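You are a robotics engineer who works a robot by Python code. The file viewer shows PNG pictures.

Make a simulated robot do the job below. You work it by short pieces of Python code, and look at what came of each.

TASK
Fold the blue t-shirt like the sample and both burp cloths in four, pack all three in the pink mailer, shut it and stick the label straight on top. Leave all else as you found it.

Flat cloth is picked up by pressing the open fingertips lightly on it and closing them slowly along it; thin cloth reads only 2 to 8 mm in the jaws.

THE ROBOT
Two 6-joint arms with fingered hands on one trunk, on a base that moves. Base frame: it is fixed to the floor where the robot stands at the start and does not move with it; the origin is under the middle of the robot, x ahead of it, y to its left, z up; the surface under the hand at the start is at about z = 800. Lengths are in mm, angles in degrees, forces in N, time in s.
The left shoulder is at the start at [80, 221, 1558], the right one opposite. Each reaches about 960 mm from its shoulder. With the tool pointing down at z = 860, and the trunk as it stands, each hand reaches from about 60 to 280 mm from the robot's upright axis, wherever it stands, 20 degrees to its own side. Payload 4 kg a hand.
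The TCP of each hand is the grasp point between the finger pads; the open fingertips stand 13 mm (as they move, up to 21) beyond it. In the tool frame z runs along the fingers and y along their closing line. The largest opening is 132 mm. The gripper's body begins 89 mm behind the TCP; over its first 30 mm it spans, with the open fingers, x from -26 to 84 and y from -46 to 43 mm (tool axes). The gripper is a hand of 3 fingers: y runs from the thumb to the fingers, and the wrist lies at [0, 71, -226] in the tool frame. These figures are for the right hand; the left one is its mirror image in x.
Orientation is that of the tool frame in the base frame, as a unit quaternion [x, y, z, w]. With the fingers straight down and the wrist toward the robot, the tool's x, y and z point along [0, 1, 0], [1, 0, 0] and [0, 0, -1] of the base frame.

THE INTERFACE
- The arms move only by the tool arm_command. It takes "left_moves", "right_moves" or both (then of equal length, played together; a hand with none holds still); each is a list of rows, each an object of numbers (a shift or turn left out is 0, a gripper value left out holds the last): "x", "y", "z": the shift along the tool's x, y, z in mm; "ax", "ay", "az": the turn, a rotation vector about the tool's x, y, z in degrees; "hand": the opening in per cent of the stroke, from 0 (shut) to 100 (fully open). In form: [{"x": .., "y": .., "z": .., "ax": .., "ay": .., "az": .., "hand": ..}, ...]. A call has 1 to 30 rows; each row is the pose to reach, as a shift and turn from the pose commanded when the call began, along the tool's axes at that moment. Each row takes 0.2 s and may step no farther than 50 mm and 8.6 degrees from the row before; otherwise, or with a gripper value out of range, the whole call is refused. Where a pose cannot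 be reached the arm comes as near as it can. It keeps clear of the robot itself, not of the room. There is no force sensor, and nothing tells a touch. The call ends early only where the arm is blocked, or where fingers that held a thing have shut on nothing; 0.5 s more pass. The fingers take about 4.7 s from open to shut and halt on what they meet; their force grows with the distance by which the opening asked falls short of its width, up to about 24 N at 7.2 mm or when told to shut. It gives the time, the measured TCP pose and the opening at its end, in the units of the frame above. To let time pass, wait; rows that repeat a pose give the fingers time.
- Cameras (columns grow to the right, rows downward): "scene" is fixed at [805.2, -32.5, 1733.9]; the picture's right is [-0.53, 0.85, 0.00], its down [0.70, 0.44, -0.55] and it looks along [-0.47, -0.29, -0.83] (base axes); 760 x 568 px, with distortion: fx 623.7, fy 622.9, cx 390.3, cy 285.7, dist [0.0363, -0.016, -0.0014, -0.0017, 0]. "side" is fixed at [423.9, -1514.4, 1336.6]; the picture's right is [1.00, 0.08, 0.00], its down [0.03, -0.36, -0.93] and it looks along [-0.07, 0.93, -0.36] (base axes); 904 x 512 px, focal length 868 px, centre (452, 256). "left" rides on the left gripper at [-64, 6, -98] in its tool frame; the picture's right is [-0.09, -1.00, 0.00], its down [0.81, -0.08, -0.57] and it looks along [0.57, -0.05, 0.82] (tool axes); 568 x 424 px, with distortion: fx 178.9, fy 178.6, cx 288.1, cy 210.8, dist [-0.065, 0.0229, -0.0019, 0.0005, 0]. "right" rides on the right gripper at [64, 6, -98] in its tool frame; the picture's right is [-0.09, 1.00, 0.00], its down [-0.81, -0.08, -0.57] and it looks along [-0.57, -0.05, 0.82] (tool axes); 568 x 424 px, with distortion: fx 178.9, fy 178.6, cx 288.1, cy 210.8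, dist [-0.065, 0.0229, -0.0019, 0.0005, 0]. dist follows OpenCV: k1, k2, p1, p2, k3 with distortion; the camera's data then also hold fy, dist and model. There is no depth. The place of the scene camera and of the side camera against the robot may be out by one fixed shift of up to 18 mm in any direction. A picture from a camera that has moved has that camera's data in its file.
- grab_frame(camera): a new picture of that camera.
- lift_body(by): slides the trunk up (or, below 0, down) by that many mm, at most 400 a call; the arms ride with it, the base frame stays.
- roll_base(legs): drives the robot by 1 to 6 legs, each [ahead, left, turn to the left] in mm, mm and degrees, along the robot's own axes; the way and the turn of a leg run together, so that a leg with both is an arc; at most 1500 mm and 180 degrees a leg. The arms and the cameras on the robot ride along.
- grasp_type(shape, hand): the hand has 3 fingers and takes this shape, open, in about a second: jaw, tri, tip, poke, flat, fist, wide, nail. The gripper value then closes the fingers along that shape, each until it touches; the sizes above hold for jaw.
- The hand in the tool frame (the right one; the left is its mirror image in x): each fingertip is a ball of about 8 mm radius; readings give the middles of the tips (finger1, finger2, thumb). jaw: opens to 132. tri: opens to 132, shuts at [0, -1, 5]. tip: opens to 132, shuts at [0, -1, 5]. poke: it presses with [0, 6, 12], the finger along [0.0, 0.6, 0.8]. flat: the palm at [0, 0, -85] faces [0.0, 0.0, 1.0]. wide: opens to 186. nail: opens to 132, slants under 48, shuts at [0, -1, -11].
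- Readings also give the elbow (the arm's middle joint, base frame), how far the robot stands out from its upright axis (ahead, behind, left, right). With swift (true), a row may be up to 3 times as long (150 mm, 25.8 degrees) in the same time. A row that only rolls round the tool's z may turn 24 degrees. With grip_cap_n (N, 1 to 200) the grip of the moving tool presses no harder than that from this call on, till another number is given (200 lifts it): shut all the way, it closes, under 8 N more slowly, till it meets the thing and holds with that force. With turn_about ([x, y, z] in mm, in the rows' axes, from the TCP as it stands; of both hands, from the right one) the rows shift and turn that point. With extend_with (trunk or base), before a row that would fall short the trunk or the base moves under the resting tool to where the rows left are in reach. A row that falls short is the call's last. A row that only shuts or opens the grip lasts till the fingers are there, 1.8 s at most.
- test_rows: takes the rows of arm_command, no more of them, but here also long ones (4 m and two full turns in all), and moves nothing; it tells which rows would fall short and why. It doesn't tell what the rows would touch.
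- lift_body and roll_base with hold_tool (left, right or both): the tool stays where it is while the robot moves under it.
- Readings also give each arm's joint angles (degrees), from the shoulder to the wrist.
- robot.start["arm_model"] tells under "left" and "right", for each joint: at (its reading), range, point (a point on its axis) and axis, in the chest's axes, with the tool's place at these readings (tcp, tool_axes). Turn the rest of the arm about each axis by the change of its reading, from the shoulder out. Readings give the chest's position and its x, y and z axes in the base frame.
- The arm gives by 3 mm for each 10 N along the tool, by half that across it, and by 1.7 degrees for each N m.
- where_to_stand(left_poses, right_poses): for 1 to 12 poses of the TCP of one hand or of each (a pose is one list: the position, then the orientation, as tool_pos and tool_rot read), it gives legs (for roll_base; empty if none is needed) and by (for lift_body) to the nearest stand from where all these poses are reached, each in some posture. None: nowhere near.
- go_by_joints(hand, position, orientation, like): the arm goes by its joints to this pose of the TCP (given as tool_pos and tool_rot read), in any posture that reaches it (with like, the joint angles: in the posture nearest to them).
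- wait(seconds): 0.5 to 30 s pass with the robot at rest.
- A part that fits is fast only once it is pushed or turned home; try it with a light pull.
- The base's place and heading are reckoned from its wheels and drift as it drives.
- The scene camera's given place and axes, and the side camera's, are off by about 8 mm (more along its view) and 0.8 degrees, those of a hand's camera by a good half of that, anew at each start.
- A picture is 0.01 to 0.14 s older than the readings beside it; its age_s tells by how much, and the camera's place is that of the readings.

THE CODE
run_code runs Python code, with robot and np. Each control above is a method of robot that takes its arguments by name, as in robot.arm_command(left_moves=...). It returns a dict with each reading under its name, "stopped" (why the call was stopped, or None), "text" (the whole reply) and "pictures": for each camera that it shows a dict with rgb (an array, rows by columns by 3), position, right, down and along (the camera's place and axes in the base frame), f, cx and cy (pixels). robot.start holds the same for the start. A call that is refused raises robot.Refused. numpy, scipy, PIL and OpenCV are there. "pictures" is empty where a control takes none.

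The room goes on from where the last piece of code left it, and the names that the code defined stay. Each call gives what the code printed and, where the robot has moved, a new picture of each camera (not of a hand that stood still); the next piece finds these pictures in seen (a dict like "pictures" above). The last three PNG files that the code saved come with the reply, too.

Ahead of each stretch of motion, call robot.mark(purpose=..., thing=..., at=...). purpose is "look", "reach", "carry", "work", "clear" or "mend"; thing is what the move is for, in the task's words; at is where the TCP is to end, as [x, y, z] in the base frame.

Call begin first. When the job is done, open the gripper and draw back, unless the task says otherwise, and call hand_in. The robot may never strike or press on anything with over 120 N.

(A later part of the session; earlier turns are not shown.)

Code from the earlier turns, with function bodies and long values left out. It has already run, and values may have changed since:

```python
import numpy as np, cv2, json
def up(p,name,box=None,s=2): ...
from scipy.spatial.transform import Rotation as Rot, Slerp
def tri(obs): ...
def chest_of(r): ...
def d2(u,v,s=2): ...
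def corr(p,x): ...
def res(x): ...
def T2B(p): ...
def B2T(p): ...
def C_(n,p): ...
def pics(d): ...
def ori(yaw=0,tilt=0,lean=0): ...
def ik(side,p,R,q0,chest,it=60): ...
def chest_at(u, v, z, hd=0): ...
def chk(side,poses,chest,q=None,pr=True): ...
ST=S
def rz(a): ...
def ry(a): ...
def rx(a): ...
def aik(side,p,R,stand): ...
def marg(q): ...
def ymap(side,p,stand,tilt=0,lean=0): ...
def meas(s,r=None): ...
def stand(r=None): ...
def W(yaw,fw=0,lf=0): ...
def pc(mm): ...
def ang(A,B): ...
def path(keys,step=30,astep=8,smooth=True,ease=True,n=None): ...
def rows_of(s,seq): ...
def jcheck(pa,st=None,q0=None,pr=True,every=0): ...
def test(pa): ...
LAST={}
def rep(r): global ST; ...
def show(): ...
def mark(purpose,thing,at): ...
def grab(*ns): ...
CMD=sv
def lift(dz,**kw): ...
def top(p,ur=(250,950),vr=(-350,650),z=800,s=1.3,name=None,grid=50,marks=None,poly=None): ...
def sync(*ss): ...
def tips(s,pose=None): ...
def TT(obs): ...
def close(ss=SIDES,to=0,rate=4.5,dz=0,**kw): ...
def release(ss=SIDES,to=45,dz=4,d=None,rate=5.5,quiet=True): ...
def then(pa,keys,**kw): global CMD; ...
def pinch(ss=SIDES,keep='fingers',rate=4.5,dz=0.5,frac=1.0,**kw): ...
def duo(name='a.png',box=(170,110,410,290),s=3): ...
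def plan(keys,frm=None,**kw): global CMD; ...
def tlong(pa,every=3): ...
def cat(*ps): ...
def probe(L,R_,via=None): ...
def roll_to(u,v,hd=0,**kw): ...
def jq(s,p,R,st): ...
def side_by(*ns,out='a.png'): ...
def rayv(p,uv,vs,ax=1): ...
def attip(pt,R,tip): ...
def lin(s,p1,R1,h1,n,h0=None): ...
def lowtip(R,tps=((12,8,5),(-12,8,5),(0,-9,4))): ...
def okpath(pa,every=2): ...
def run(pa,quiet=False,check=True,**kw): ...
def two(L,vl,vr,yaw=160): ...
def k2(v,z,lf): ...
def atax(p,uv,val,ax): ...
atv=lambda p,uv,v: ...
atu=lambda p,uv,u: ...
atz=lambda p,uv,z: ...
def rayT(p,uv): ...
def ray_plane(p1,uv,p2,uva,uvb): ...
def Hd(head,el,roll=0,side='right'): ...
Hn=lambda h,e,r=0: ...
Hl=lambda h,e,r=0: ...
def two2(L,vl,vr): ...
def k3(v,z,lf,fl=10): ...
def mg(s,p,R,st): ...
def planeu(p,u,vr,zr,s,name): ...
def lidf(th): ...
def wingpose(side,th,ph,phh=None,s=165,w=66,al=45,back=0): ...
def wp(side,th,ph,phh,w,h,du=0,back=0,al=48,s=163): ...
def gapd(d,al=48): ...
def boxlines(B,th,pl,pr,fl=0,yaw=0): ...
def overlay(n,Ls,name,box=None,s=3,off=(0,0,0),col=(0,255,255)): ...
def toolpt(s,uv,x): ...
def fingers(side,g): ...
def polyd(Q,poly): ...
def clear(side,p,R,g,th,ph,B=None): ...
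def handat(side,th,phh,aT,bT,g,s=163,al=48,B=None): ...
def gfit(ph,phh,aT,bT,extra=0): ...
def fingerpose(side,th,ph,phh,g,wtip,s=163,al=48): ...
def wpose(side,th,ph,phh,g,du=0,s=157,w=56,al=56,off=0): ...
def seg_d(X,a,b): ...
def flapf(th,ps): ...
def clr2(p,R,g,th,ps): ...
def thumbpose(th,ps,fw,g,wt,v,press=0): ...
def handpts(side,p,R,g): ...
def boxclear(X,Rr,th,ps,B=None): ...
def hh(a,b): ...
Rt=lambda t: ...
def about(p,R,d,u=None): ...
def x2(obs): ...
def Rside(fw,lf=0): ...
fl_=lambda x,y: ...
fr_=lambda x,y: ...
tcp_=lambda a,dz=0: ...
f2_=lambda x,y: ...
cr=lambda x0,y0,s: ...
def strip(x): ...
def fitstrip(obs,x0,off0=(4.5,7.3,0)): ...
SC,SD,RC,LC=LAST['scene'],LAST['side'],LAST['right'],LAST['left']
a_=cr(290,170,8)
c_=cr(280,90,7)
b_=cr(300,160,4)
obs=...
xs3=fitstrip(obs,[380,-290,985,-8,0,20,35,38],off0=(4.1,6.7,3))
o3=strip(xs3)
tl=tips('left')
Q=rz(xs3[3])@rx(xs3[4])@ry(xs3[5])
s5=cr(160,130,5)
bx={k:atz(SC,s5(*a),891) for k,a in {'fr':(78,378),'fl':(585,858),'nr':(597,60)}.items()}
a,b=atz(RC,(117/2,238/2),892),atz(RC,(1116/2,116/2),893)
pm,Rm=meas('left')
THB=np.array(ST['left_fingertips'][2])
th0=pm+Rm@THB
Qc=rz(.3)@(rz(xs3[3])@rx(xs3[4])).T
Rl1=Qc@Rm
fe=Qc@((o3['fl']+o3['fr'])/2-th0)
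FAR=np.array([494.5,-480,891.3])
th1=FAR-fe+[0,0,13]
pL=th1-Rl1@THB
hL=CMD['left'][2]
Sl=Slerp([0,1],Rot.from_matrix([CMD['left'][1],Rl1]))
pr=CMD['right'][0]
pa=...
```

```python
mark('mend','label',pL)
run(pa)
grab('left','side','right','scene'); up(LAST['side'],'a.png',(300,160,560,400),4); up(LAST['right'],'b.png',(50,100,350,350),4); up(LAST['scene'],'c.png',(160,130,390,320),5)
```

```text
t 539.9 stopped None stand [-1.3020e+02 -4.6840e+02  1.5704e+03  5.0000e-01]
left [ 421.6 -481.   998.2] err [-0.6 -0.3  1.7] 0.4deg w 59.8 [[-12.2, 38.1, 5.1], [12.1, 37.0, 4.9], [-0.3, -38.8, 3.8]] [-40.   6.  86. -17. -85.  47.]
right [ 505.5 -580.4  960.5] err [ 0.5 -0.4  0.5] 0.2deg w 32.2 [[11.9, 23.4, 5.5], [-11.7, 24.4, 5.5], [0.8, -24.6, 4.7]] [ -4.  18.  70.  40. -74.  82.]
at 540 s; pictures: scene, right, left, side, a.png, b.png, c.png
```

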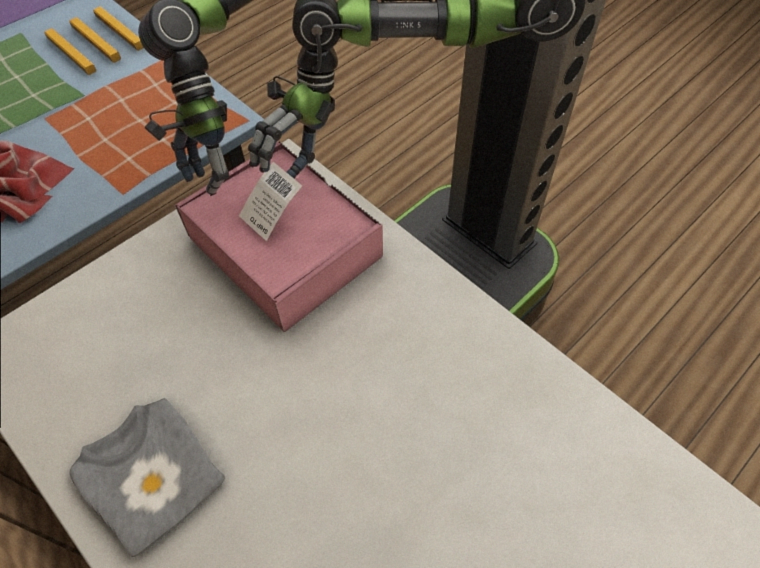

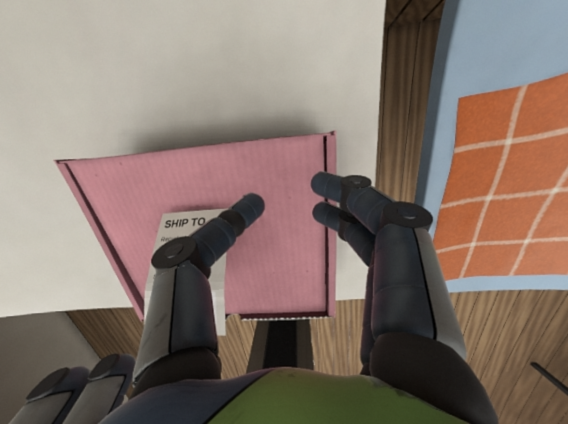

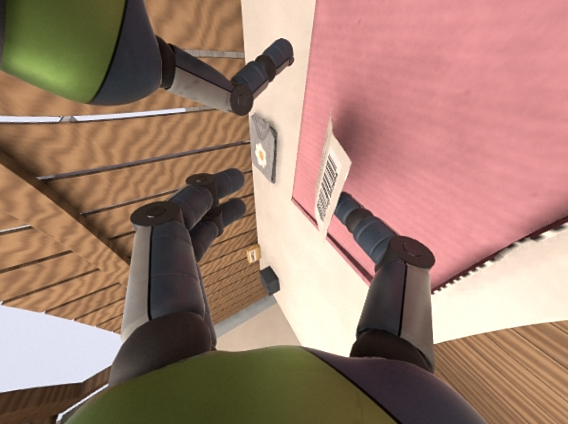

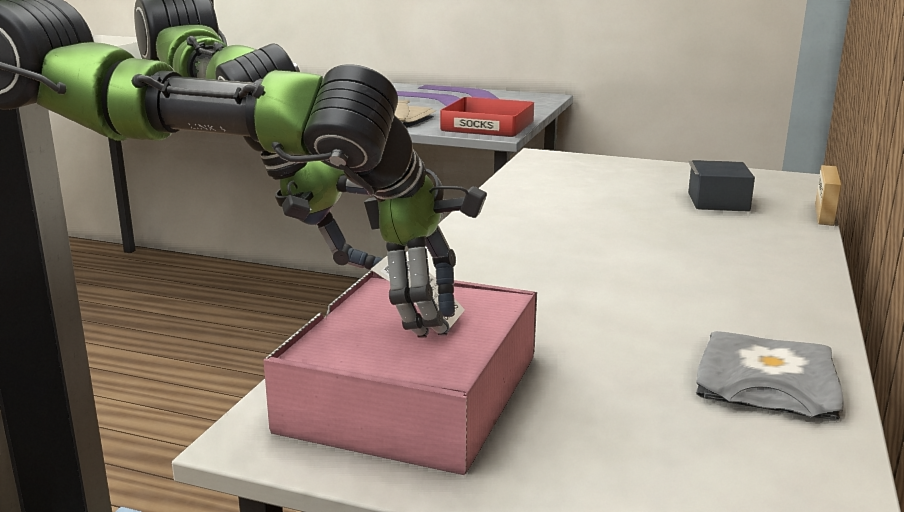

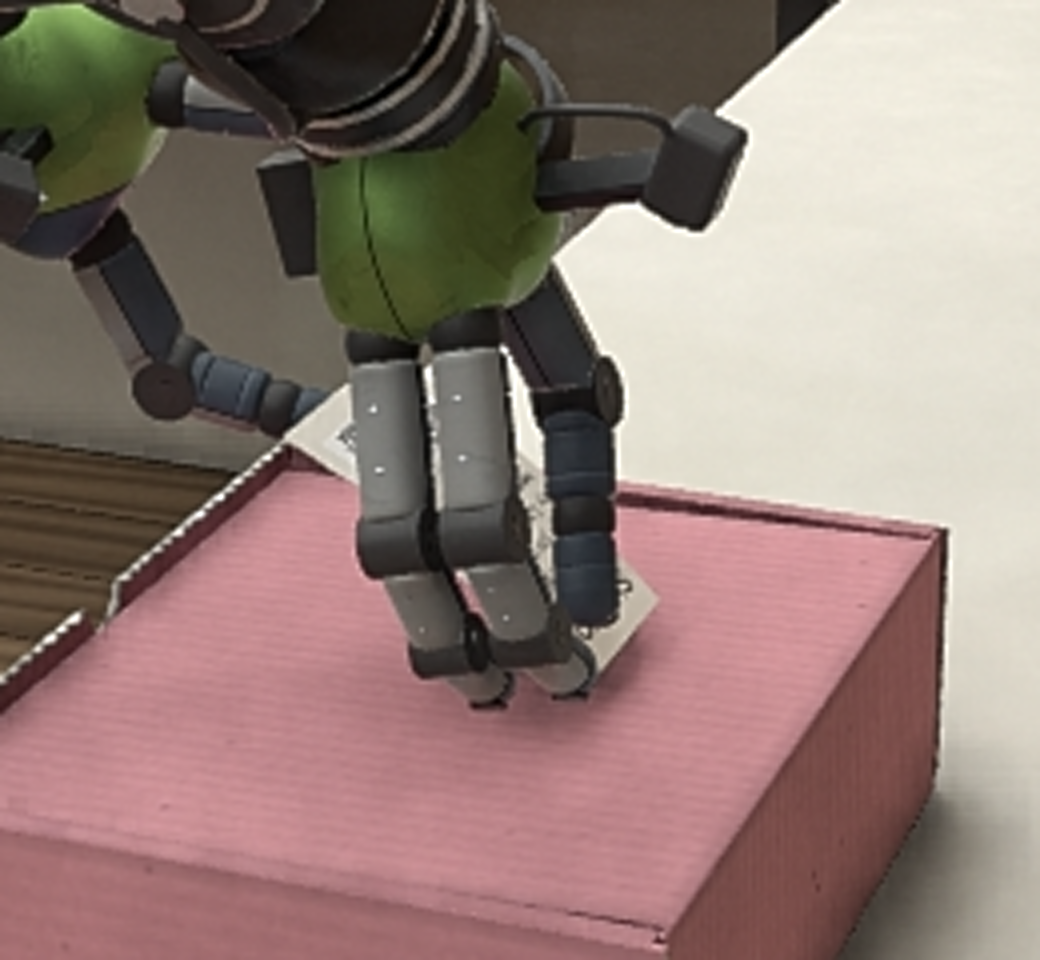

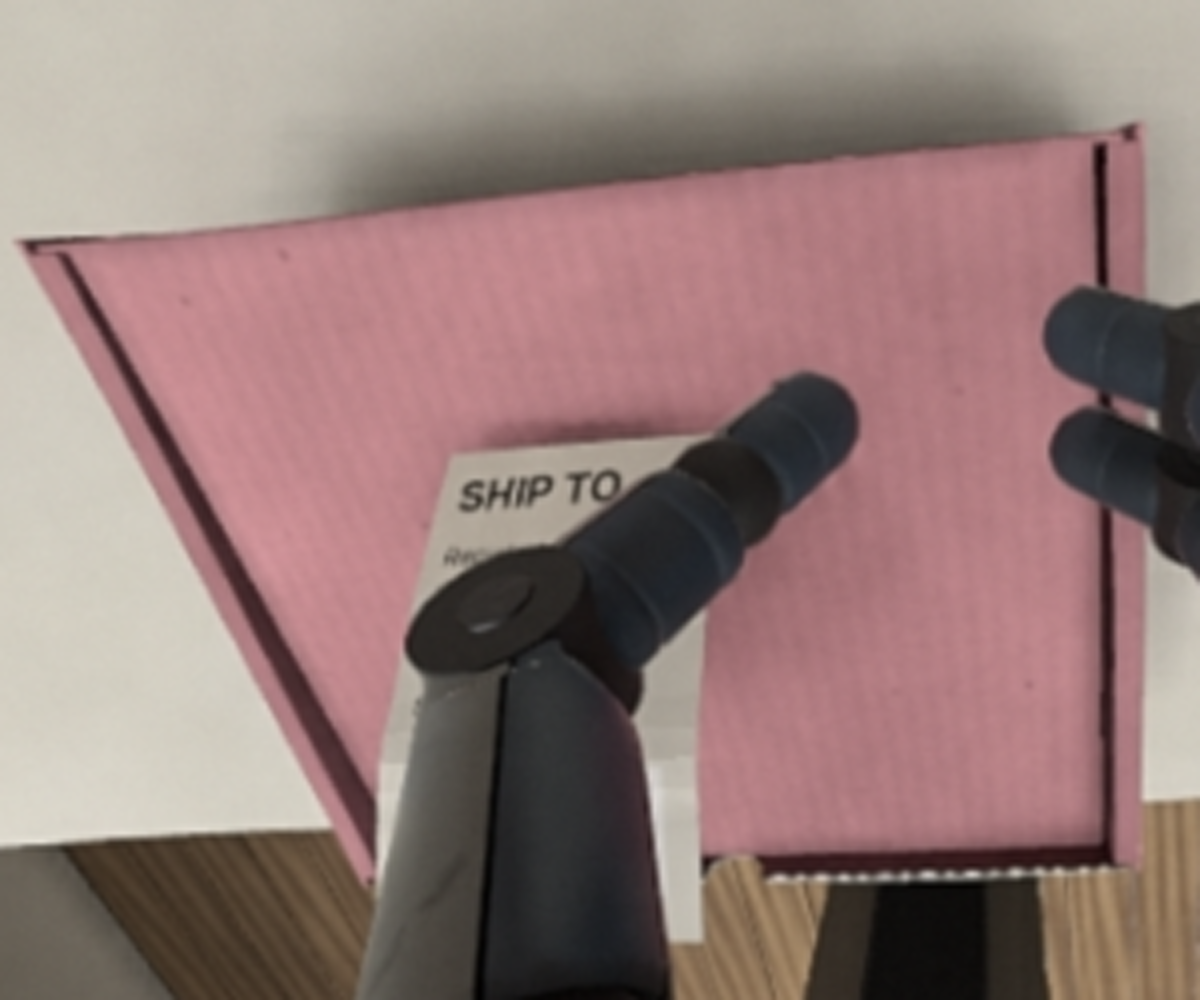

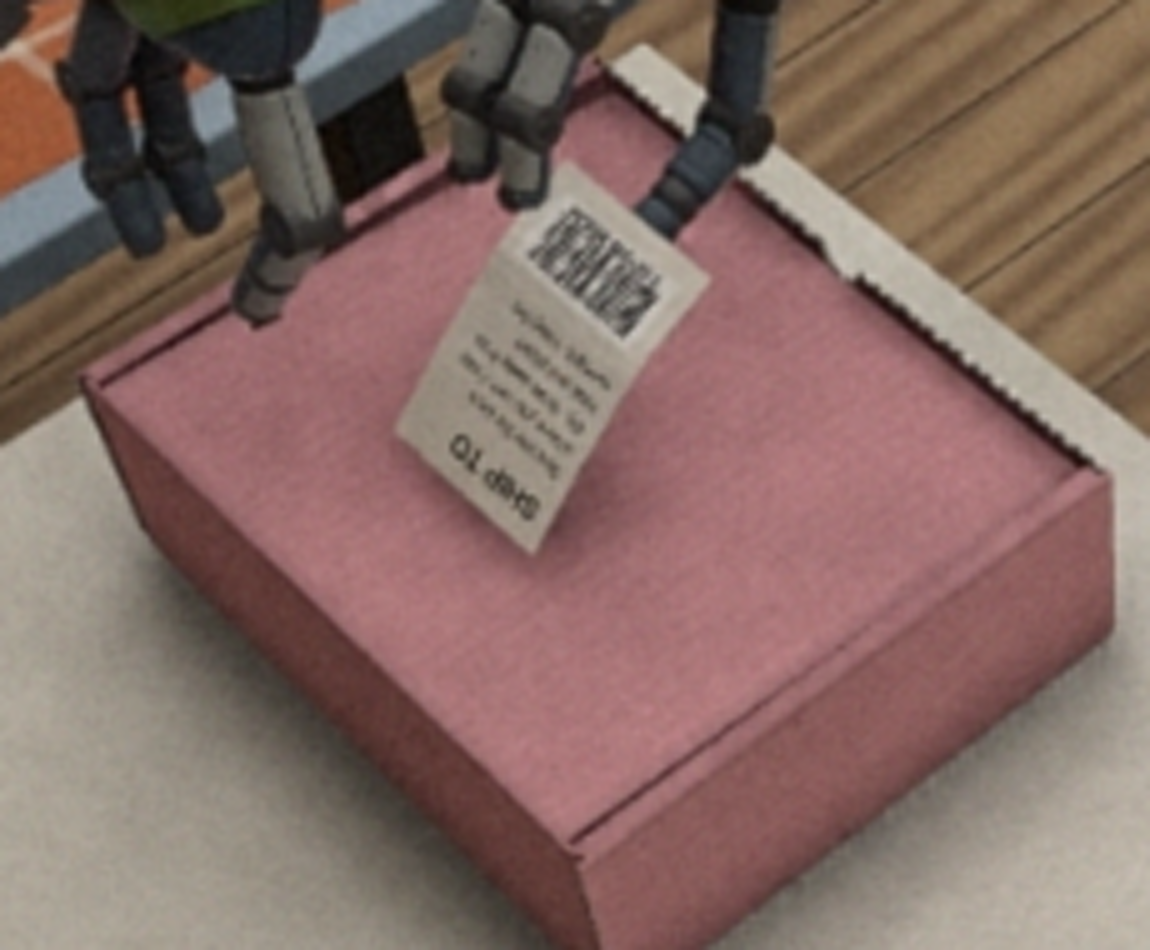

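```python
SC,SD,RC,LC=LAST['scene'],LAST['side'],LAST['right'],LAST['left']
r_=cr(50,100,4)
obs=[(SC,1,k,s5(*v),w) for k,v,w in (('fr',(396,432),2),('fl',(533,556),2),('nl',(711,277),2),('nr',(568,159),2),('cr',(497,252),.5),('cl',(645,362),.5))]
obs+=[(SD,1,k,b_(*v),w) for k,v,w in (('fl',(658,598),2),('nr',(283,437),2))]
obs+=[(RC,0,k,r_(*v),w) for k,v,w in (('fl',(450,454),2),('nr',(703,942),1.5),('cr',(697,785),.4))]+[(LC,0,'nr',np.array([351.5,162.5]),1)]
xs4=fitstrip(obs,[403,-480,972,0,0,25,40,42],off0=(4.1,6.7,3)); o4=strip(xs4); print({k:v.round(1) for k,v in o4.items()})
a,b=atz(RC,r_(450,454),906),atz(RC,r_(700,434),906); print(a,b,np.degrees(np.arctan2(-(a-b)[0],(a-b)[1])))
B={k:atz(RC,r_(*v),891.5) for k,v in {'fl':(12,240),'fr':(1143,123),'nr':(1141,868),'nl':(366,886)}.items()}; print(B)
for B_ in (B,{k:atz(SC,s5(*v),891) for k,v in {'fr':(78,378),'fl':(585,858),'nr':(597,60),'nl':(1113,476)}.items()}):
    a=(B_['fl']+B_['fr']-B_['nl']-B_['nr']); b=(B_['fl']+B_['nl']-B_['fr']-B_['nr']); print(np.mean(list(B_.values()),0).round(1),np.degrees(np.arctan2(a[1],a[0])).round(2),np.degrees(np.arctan2(-b[0],b[1])).round(2))
print([t.round(1) for t in tips('left')])
```

```text
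[ 4.015e+02 -4.795e+02  9.728e+02  2.000e-01 -4.000e-01  1.950e+01
  4.540e+01  4.750e+01  1.155e+02  7.570e+01  3.900e+00  5.600e+00
  2.900e+00] sd yaw 0.66 res 2.16
{'nl': array([ 401.4, -441.6,  972.5]), 'nr': array([ 401.7, -517.4,  973.1]), 'cl': array([ 437.7, -441.6,  959.7]), 'cr': array([ 438. , -517.3,  960.2]), 'dl': array([ 464.7, -441.7,  932.2]), 'dr': array([ 465. , -517.4,  932.8]), 'fl': array([ 490.7, -441.8,  903.8]), 'fr': array([ 491. , -517.5,  904.4])}
[ 491.4 -443.7  906. ] [ 491.5 -511.7  906. ] 0.08425843854406327
{'fl': array([ 554.1, -333.9,  891.5]), 'fr': array([ 553.7, -624.4,  891.5]), 'nr': array([ 315.6, -624.6,  891.5]), 'nl': array([ 317.4, -334.1,  891.5])}
[ 435.2 -479.2  891.5] 0.05 -0.22
[ 432.7 -486.3  891. ] -0.88 -0.28
[array([ 448. , -492.9, 1026.2]), array([ 444.1, -469. , 1028. ]), array([ 403.8, -479.9,  963.5])]
at 540 s; pictures: none, as the robot has not moved
```

```python
Rb=CMD['left'][1]; thc=CMD['left'][0]+Rb@THB; print(thc.round(1))
q=[]
for u,z,dfw in ((403.8,957,0),(403.8,950.5,0),(399,944.5,.5),(394,938,1),(387.5,925,2.5),(384,912,4),(382.7,905,4.7),(382.5,902,5)):
    R=ry(-dfw)@Rb; q.append((np.array([u+.5,thc[1],z-1.7])-R@THB,R,hL))
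X,Rr=handpts('left',q[-1][0]+[0,0,1.7],R,60); print(np.degrees(np.arctan2(R[0,2],-R[2,2])).round(1),(X[:,2]-Rr).min().round(1),[hh((X,Rr),handpts('right',np.array([u,-479.5,905]),Rside(fw),32)) for u,fw in((477,8),(477,4),(480,4))])
mark('mend','label',q[-1][0])
run({'left':q})
grab('left','side','right','scene'); up(LAST['side'],'a.png',(300,160,560,400),4); up(LAST['right'],'b.png',(50,100,350,350),4); up(LAST['scene'],'c.png',(160,130,390,320),5)
```

```text
[ 404.3 -479.7  961.9]
62.3 891.1 [4, 11, 13]
t 542.0 stopped None stand [-1.3020e+02 -4.6840e+02  1.5704e+03  5.0000e-01]
left [ 397.8 -481.   938.3] err [-0.  -0.3  1.9] 0.4deg w 59.5 [[-12.2, 38.1, 5.1], [12.1, 37.0, 4.9], [-0.3, -38.8, 3.8]] [-44.   4.  77. -22. -71.  56.]
right [ 505.7 -580.2  960.5] err [ 0.7 -0.2  0.5] 0.2deg w 32.2 [[11.9, 23.4, 5.5], [-11.7, 24.4, 5.5], [0.8, -24.6, 4.7]] [ -4.  18.  70.  40. -74.  82.]
at 542 s; pictures: scene, left, side, a.png, b.png, c.png
```

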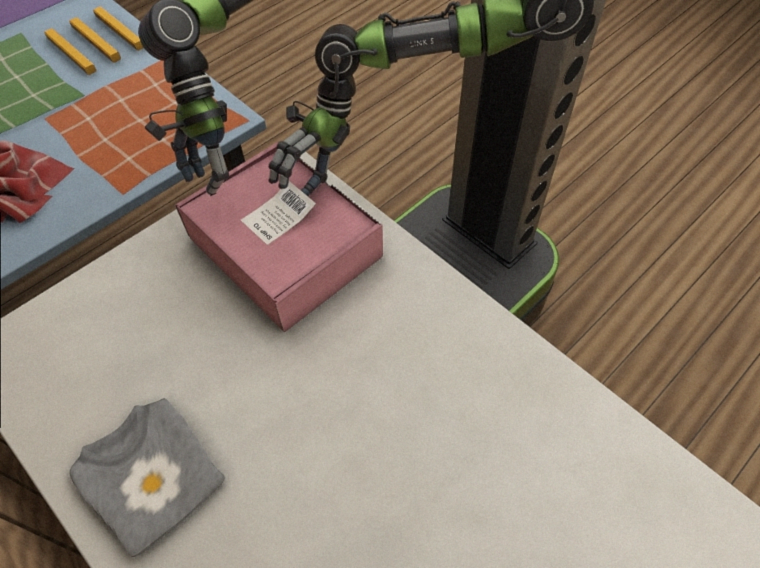

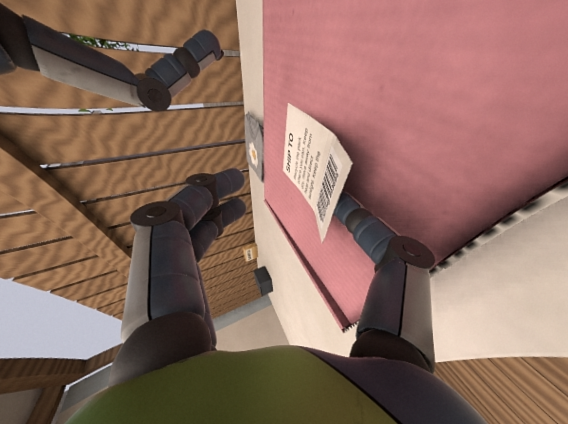

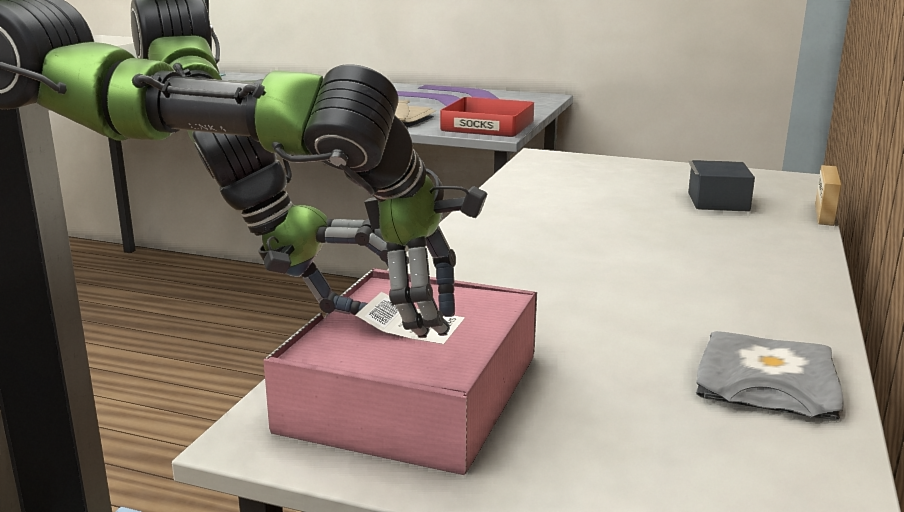

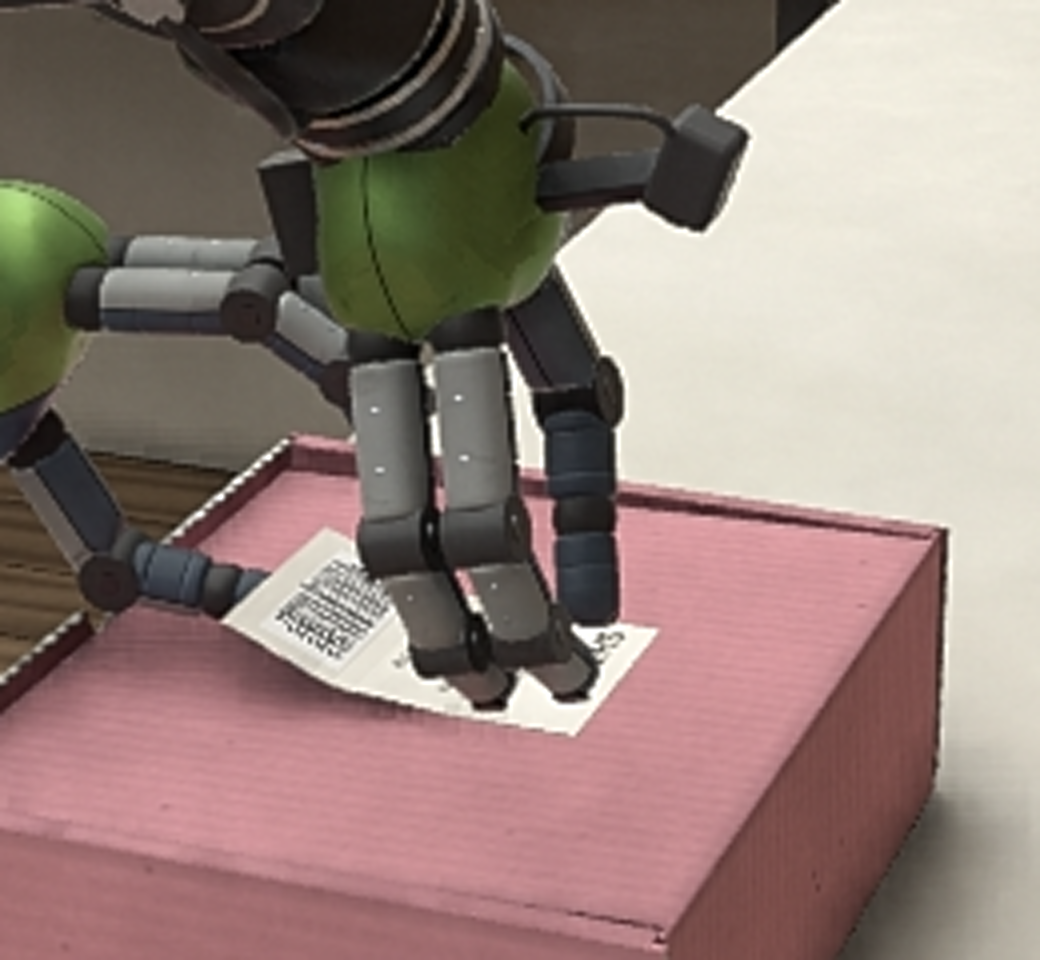

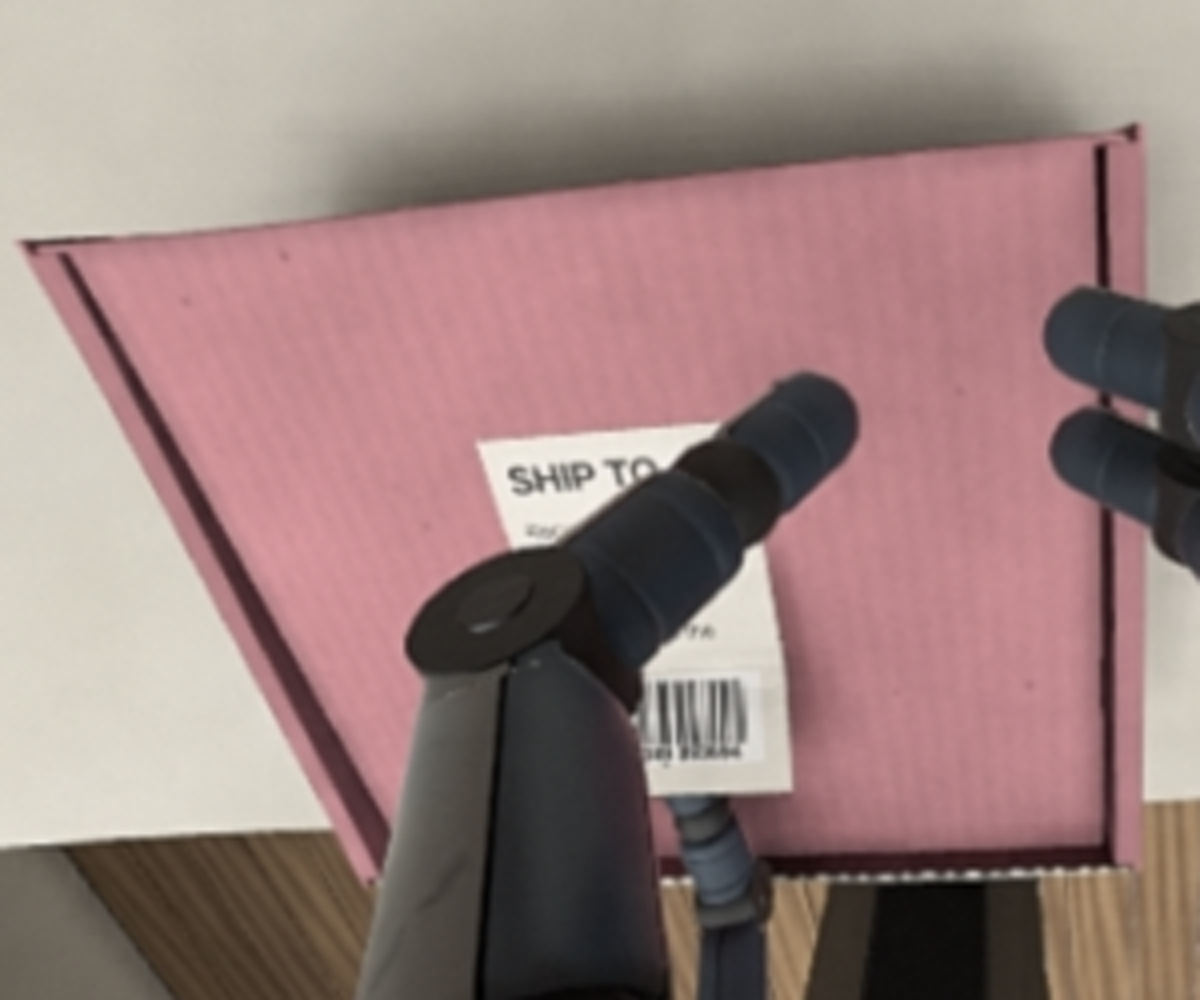

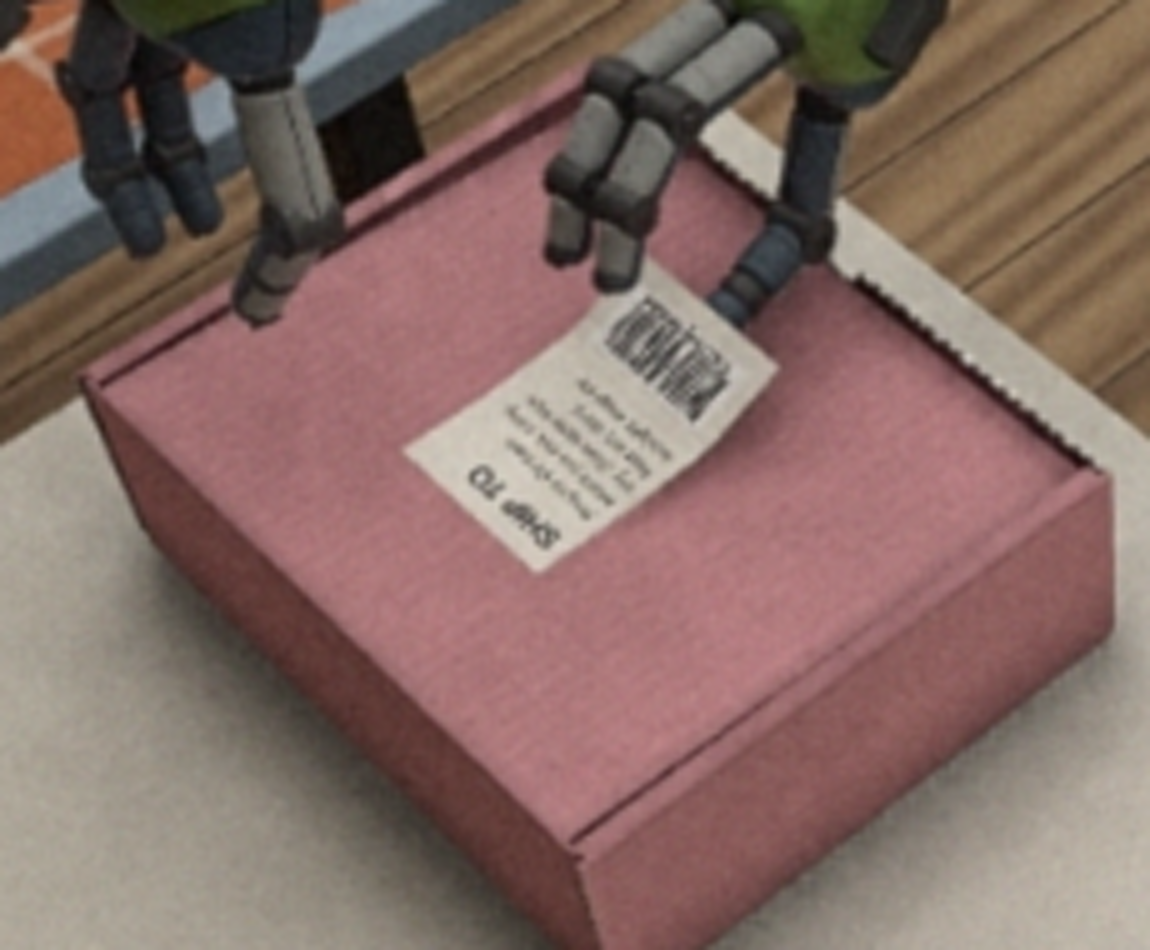

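```python
RC=LAST['right']
a,b,c=atz(RC,r_(477,441),891),atz(RC,r_(716,421),891),atz(RC,r_(793,792),908); yw=np.degrees(np.arctan2(-(a-b)[0],(a-b)[1])); print(a,b,c,yw)
assert abs(yw)<2
Lp=handpts('left',*meas('left'),60); vc=a[1]-38; R3=Rside(3)
pa=plan({'right':[(np.array([492,vc-38,942.]),Rside(7),None),(np.array([478,vc,919.]),R3,None)]},step=26); hR=CMD['right'][2]
pa['right']+=[(np.array([477.5,vc,z]),R3,hR) for z in (910.5,906,903,902)]
print([hh(Lp,handpts('right',p,R,32)) for p,R,h in pa['right']]); jcheck(pa)
mark('work','label',pa['right'][-1][0])
run(pa)
grab('left','side','right','scene'); up(LAST['side'],'a.png',(300,160,560,400),4); up(LAST['right'],'b.png',(130,100,430,380),4)
print([t.round(1) for t in tips('right')],[t.round(1) for t in tips('left')])
```

```text
[ 490.  -440.2  891. ] [ 490.3 -510.1  891. ] [ 375.8 -515.3  908. ] 0.24590312327070943
[63, 56, 50, 39, 30, 24, 17, 14, 12, 11]
right 10 rows; reach margin 29 joint margin 42 (row 0) max jump 5 end [-15.  29.  45.  42. -66.  89.]
t 544.5 stopped None stand [-1.3020e+02 -4.6840e+02  1.5705e+03  5.0000e-01]
left [ 397.3 -481.3  938.6] err [-0.5 -0.6  2.2] 0.4deg w 59.5 [[-12.2, 38.1, 5.1], [12.1, 37.0, 4.9], [-0.3, -38.8, 3.8]] [-44.   4.  77. -22. -71.  56.]
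right [ 478.  -477.4  907.8] err [0.5 0.8 5.8] 0.2deg w 33.2 [[11.9, 23.4, 5.5], [-11.7, 24.4, 5.5], [0.8, -24.6, 4.7]] [-15.  29.  46.  42. -66.  90.]
[array([ 490.3, -500.8,  902.9]), array([ 466.7, -501.9,  901.7]), array([ 479. , -452.8,  903.1])] [array([ 421.2, -493.1,  968.9]), array([ 417.1, -469.2,  970.2]), array([ 382.6, -480.3,  902.5])]
at 545 s; pictures: scene, right, side, a.png, b.png
```

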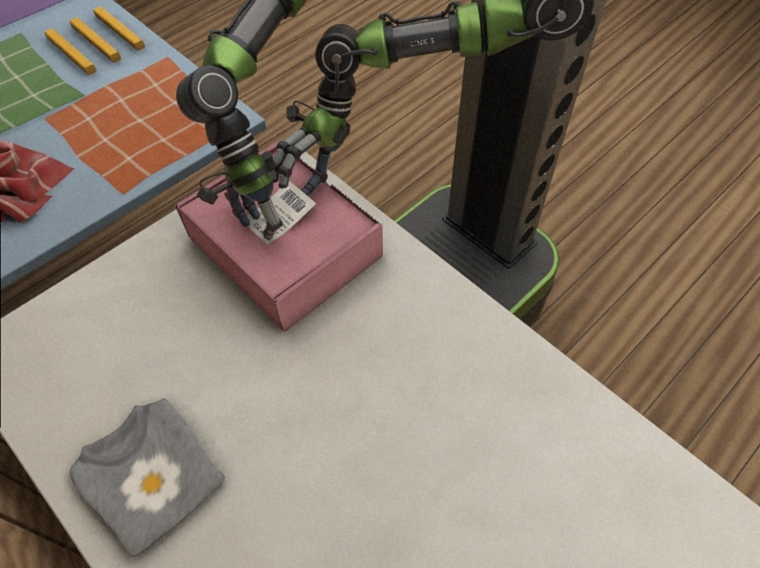

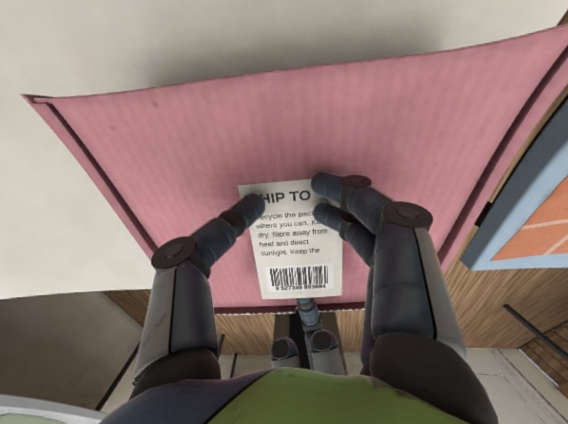

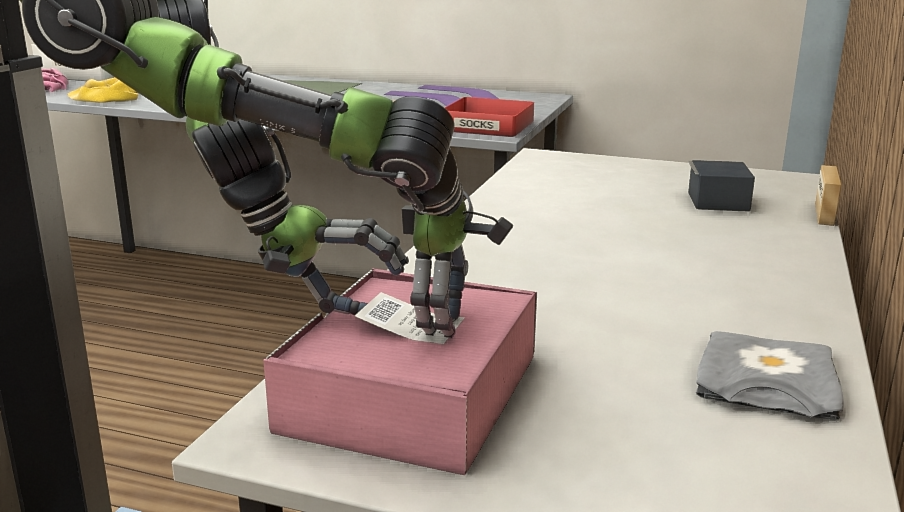

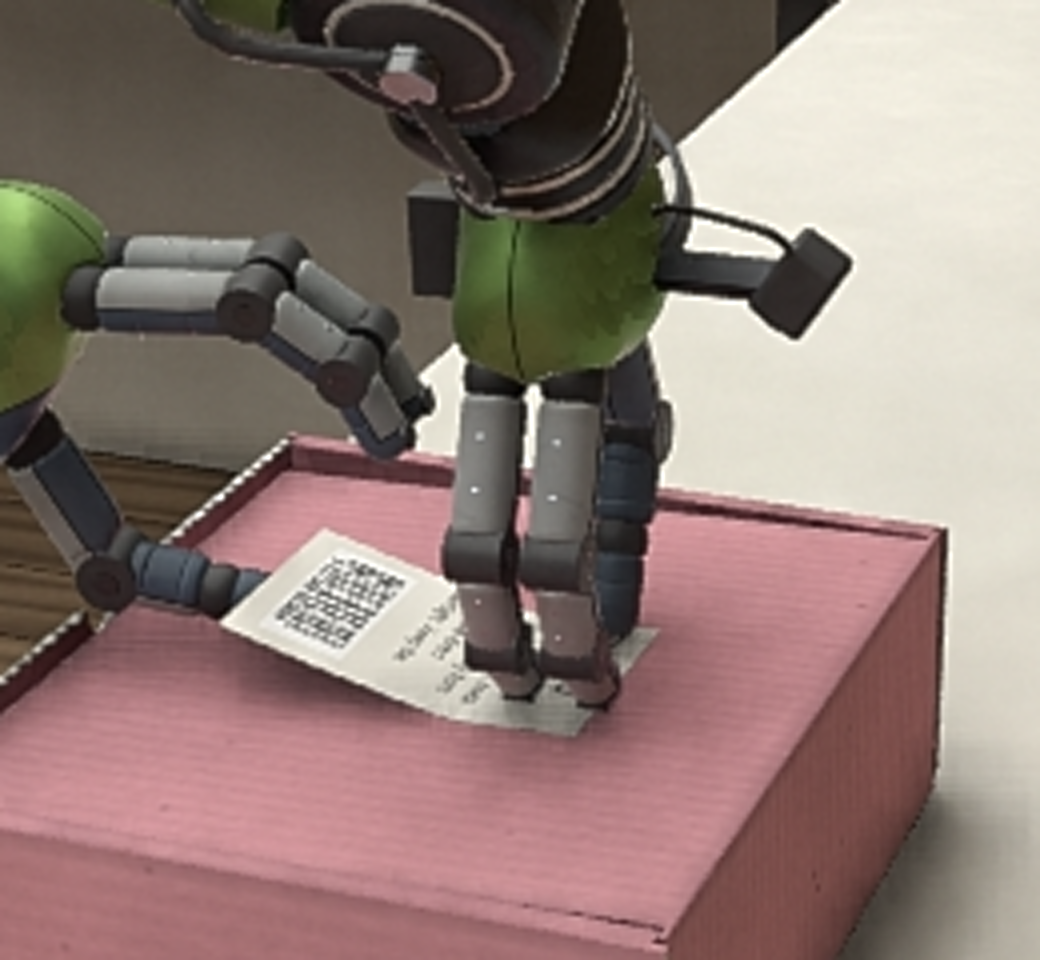

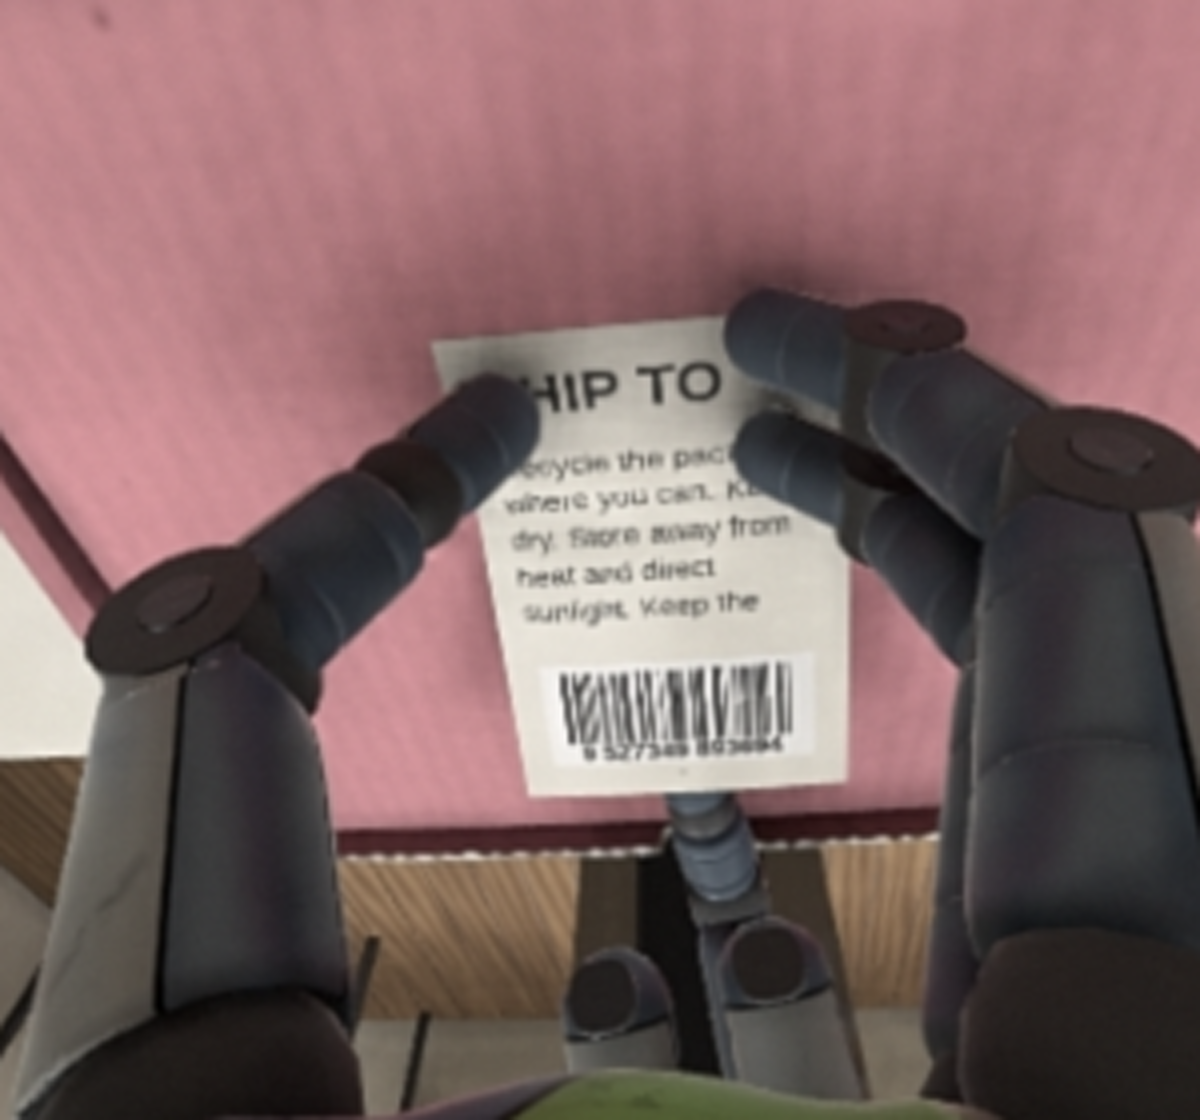

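```python
p,R,h=CMD['left']; dirb=rz(11)@np.array([-1.,0,0]); dirb=np.array([-1.,0,0])
q=[(p+dirb*d+[0,0,z],R,h) for d,z in ((1.5,-.3),(3,-.6),(4.5,-.8),(6,-1))]
mark('mend','label',q[-1][0])
run({'left':q,'right':[tuple(CMD['right'])]*len(q)})
grab('left','side','right','scene'); up(LAST['side'],'a.png',(300,230,500,380),5); up(LAST['right'],'b.png',(200,160,380,350),5); up(LAST['left'],'c.png',(250,80,450,300),4)
print([t.round(1) for t in tips('right')],[t.round(1) for t in tips('left')])
```

```text
t 545.7 stopped None stand [-1.3020e+02 -4.6840e+02  1.5705e+03  5.0000e-01]
left [ 391.  -480.3  937.2] err [-0.8  0.4  1.8] 0.4deg w 59.8 [[-12.2, 38.1, 5.1], [12.1, 37.0, 4.9], [-0.3, -38.8, 3.8]] [-44.   3.  78. -22. -71.  57.]
right [ 478.2 -477.3  908.3] err [0.7 0.9 6.3] 0.2deg w 30.1 [[12.6, 23.5, 5.0], [-12.7, 24.0, 5.9], [0.8, -24.6, 4.7]] [-15.  29.  46.  42. -66.  90.]
[array([ 491.1, -500.8,  904. ]), array([ 465.9, -501.3,  901.8]), array([ 479.1, -452.7,  903.6])] [array([ 414.9, -492.1,  967.5]), array([ 410.8, -468.2,  968.8]), array([ 376.3, -479.3,  901.1])]
at 546 s; pictures: scene, right, left, side, a.png, b.png, c.png
```

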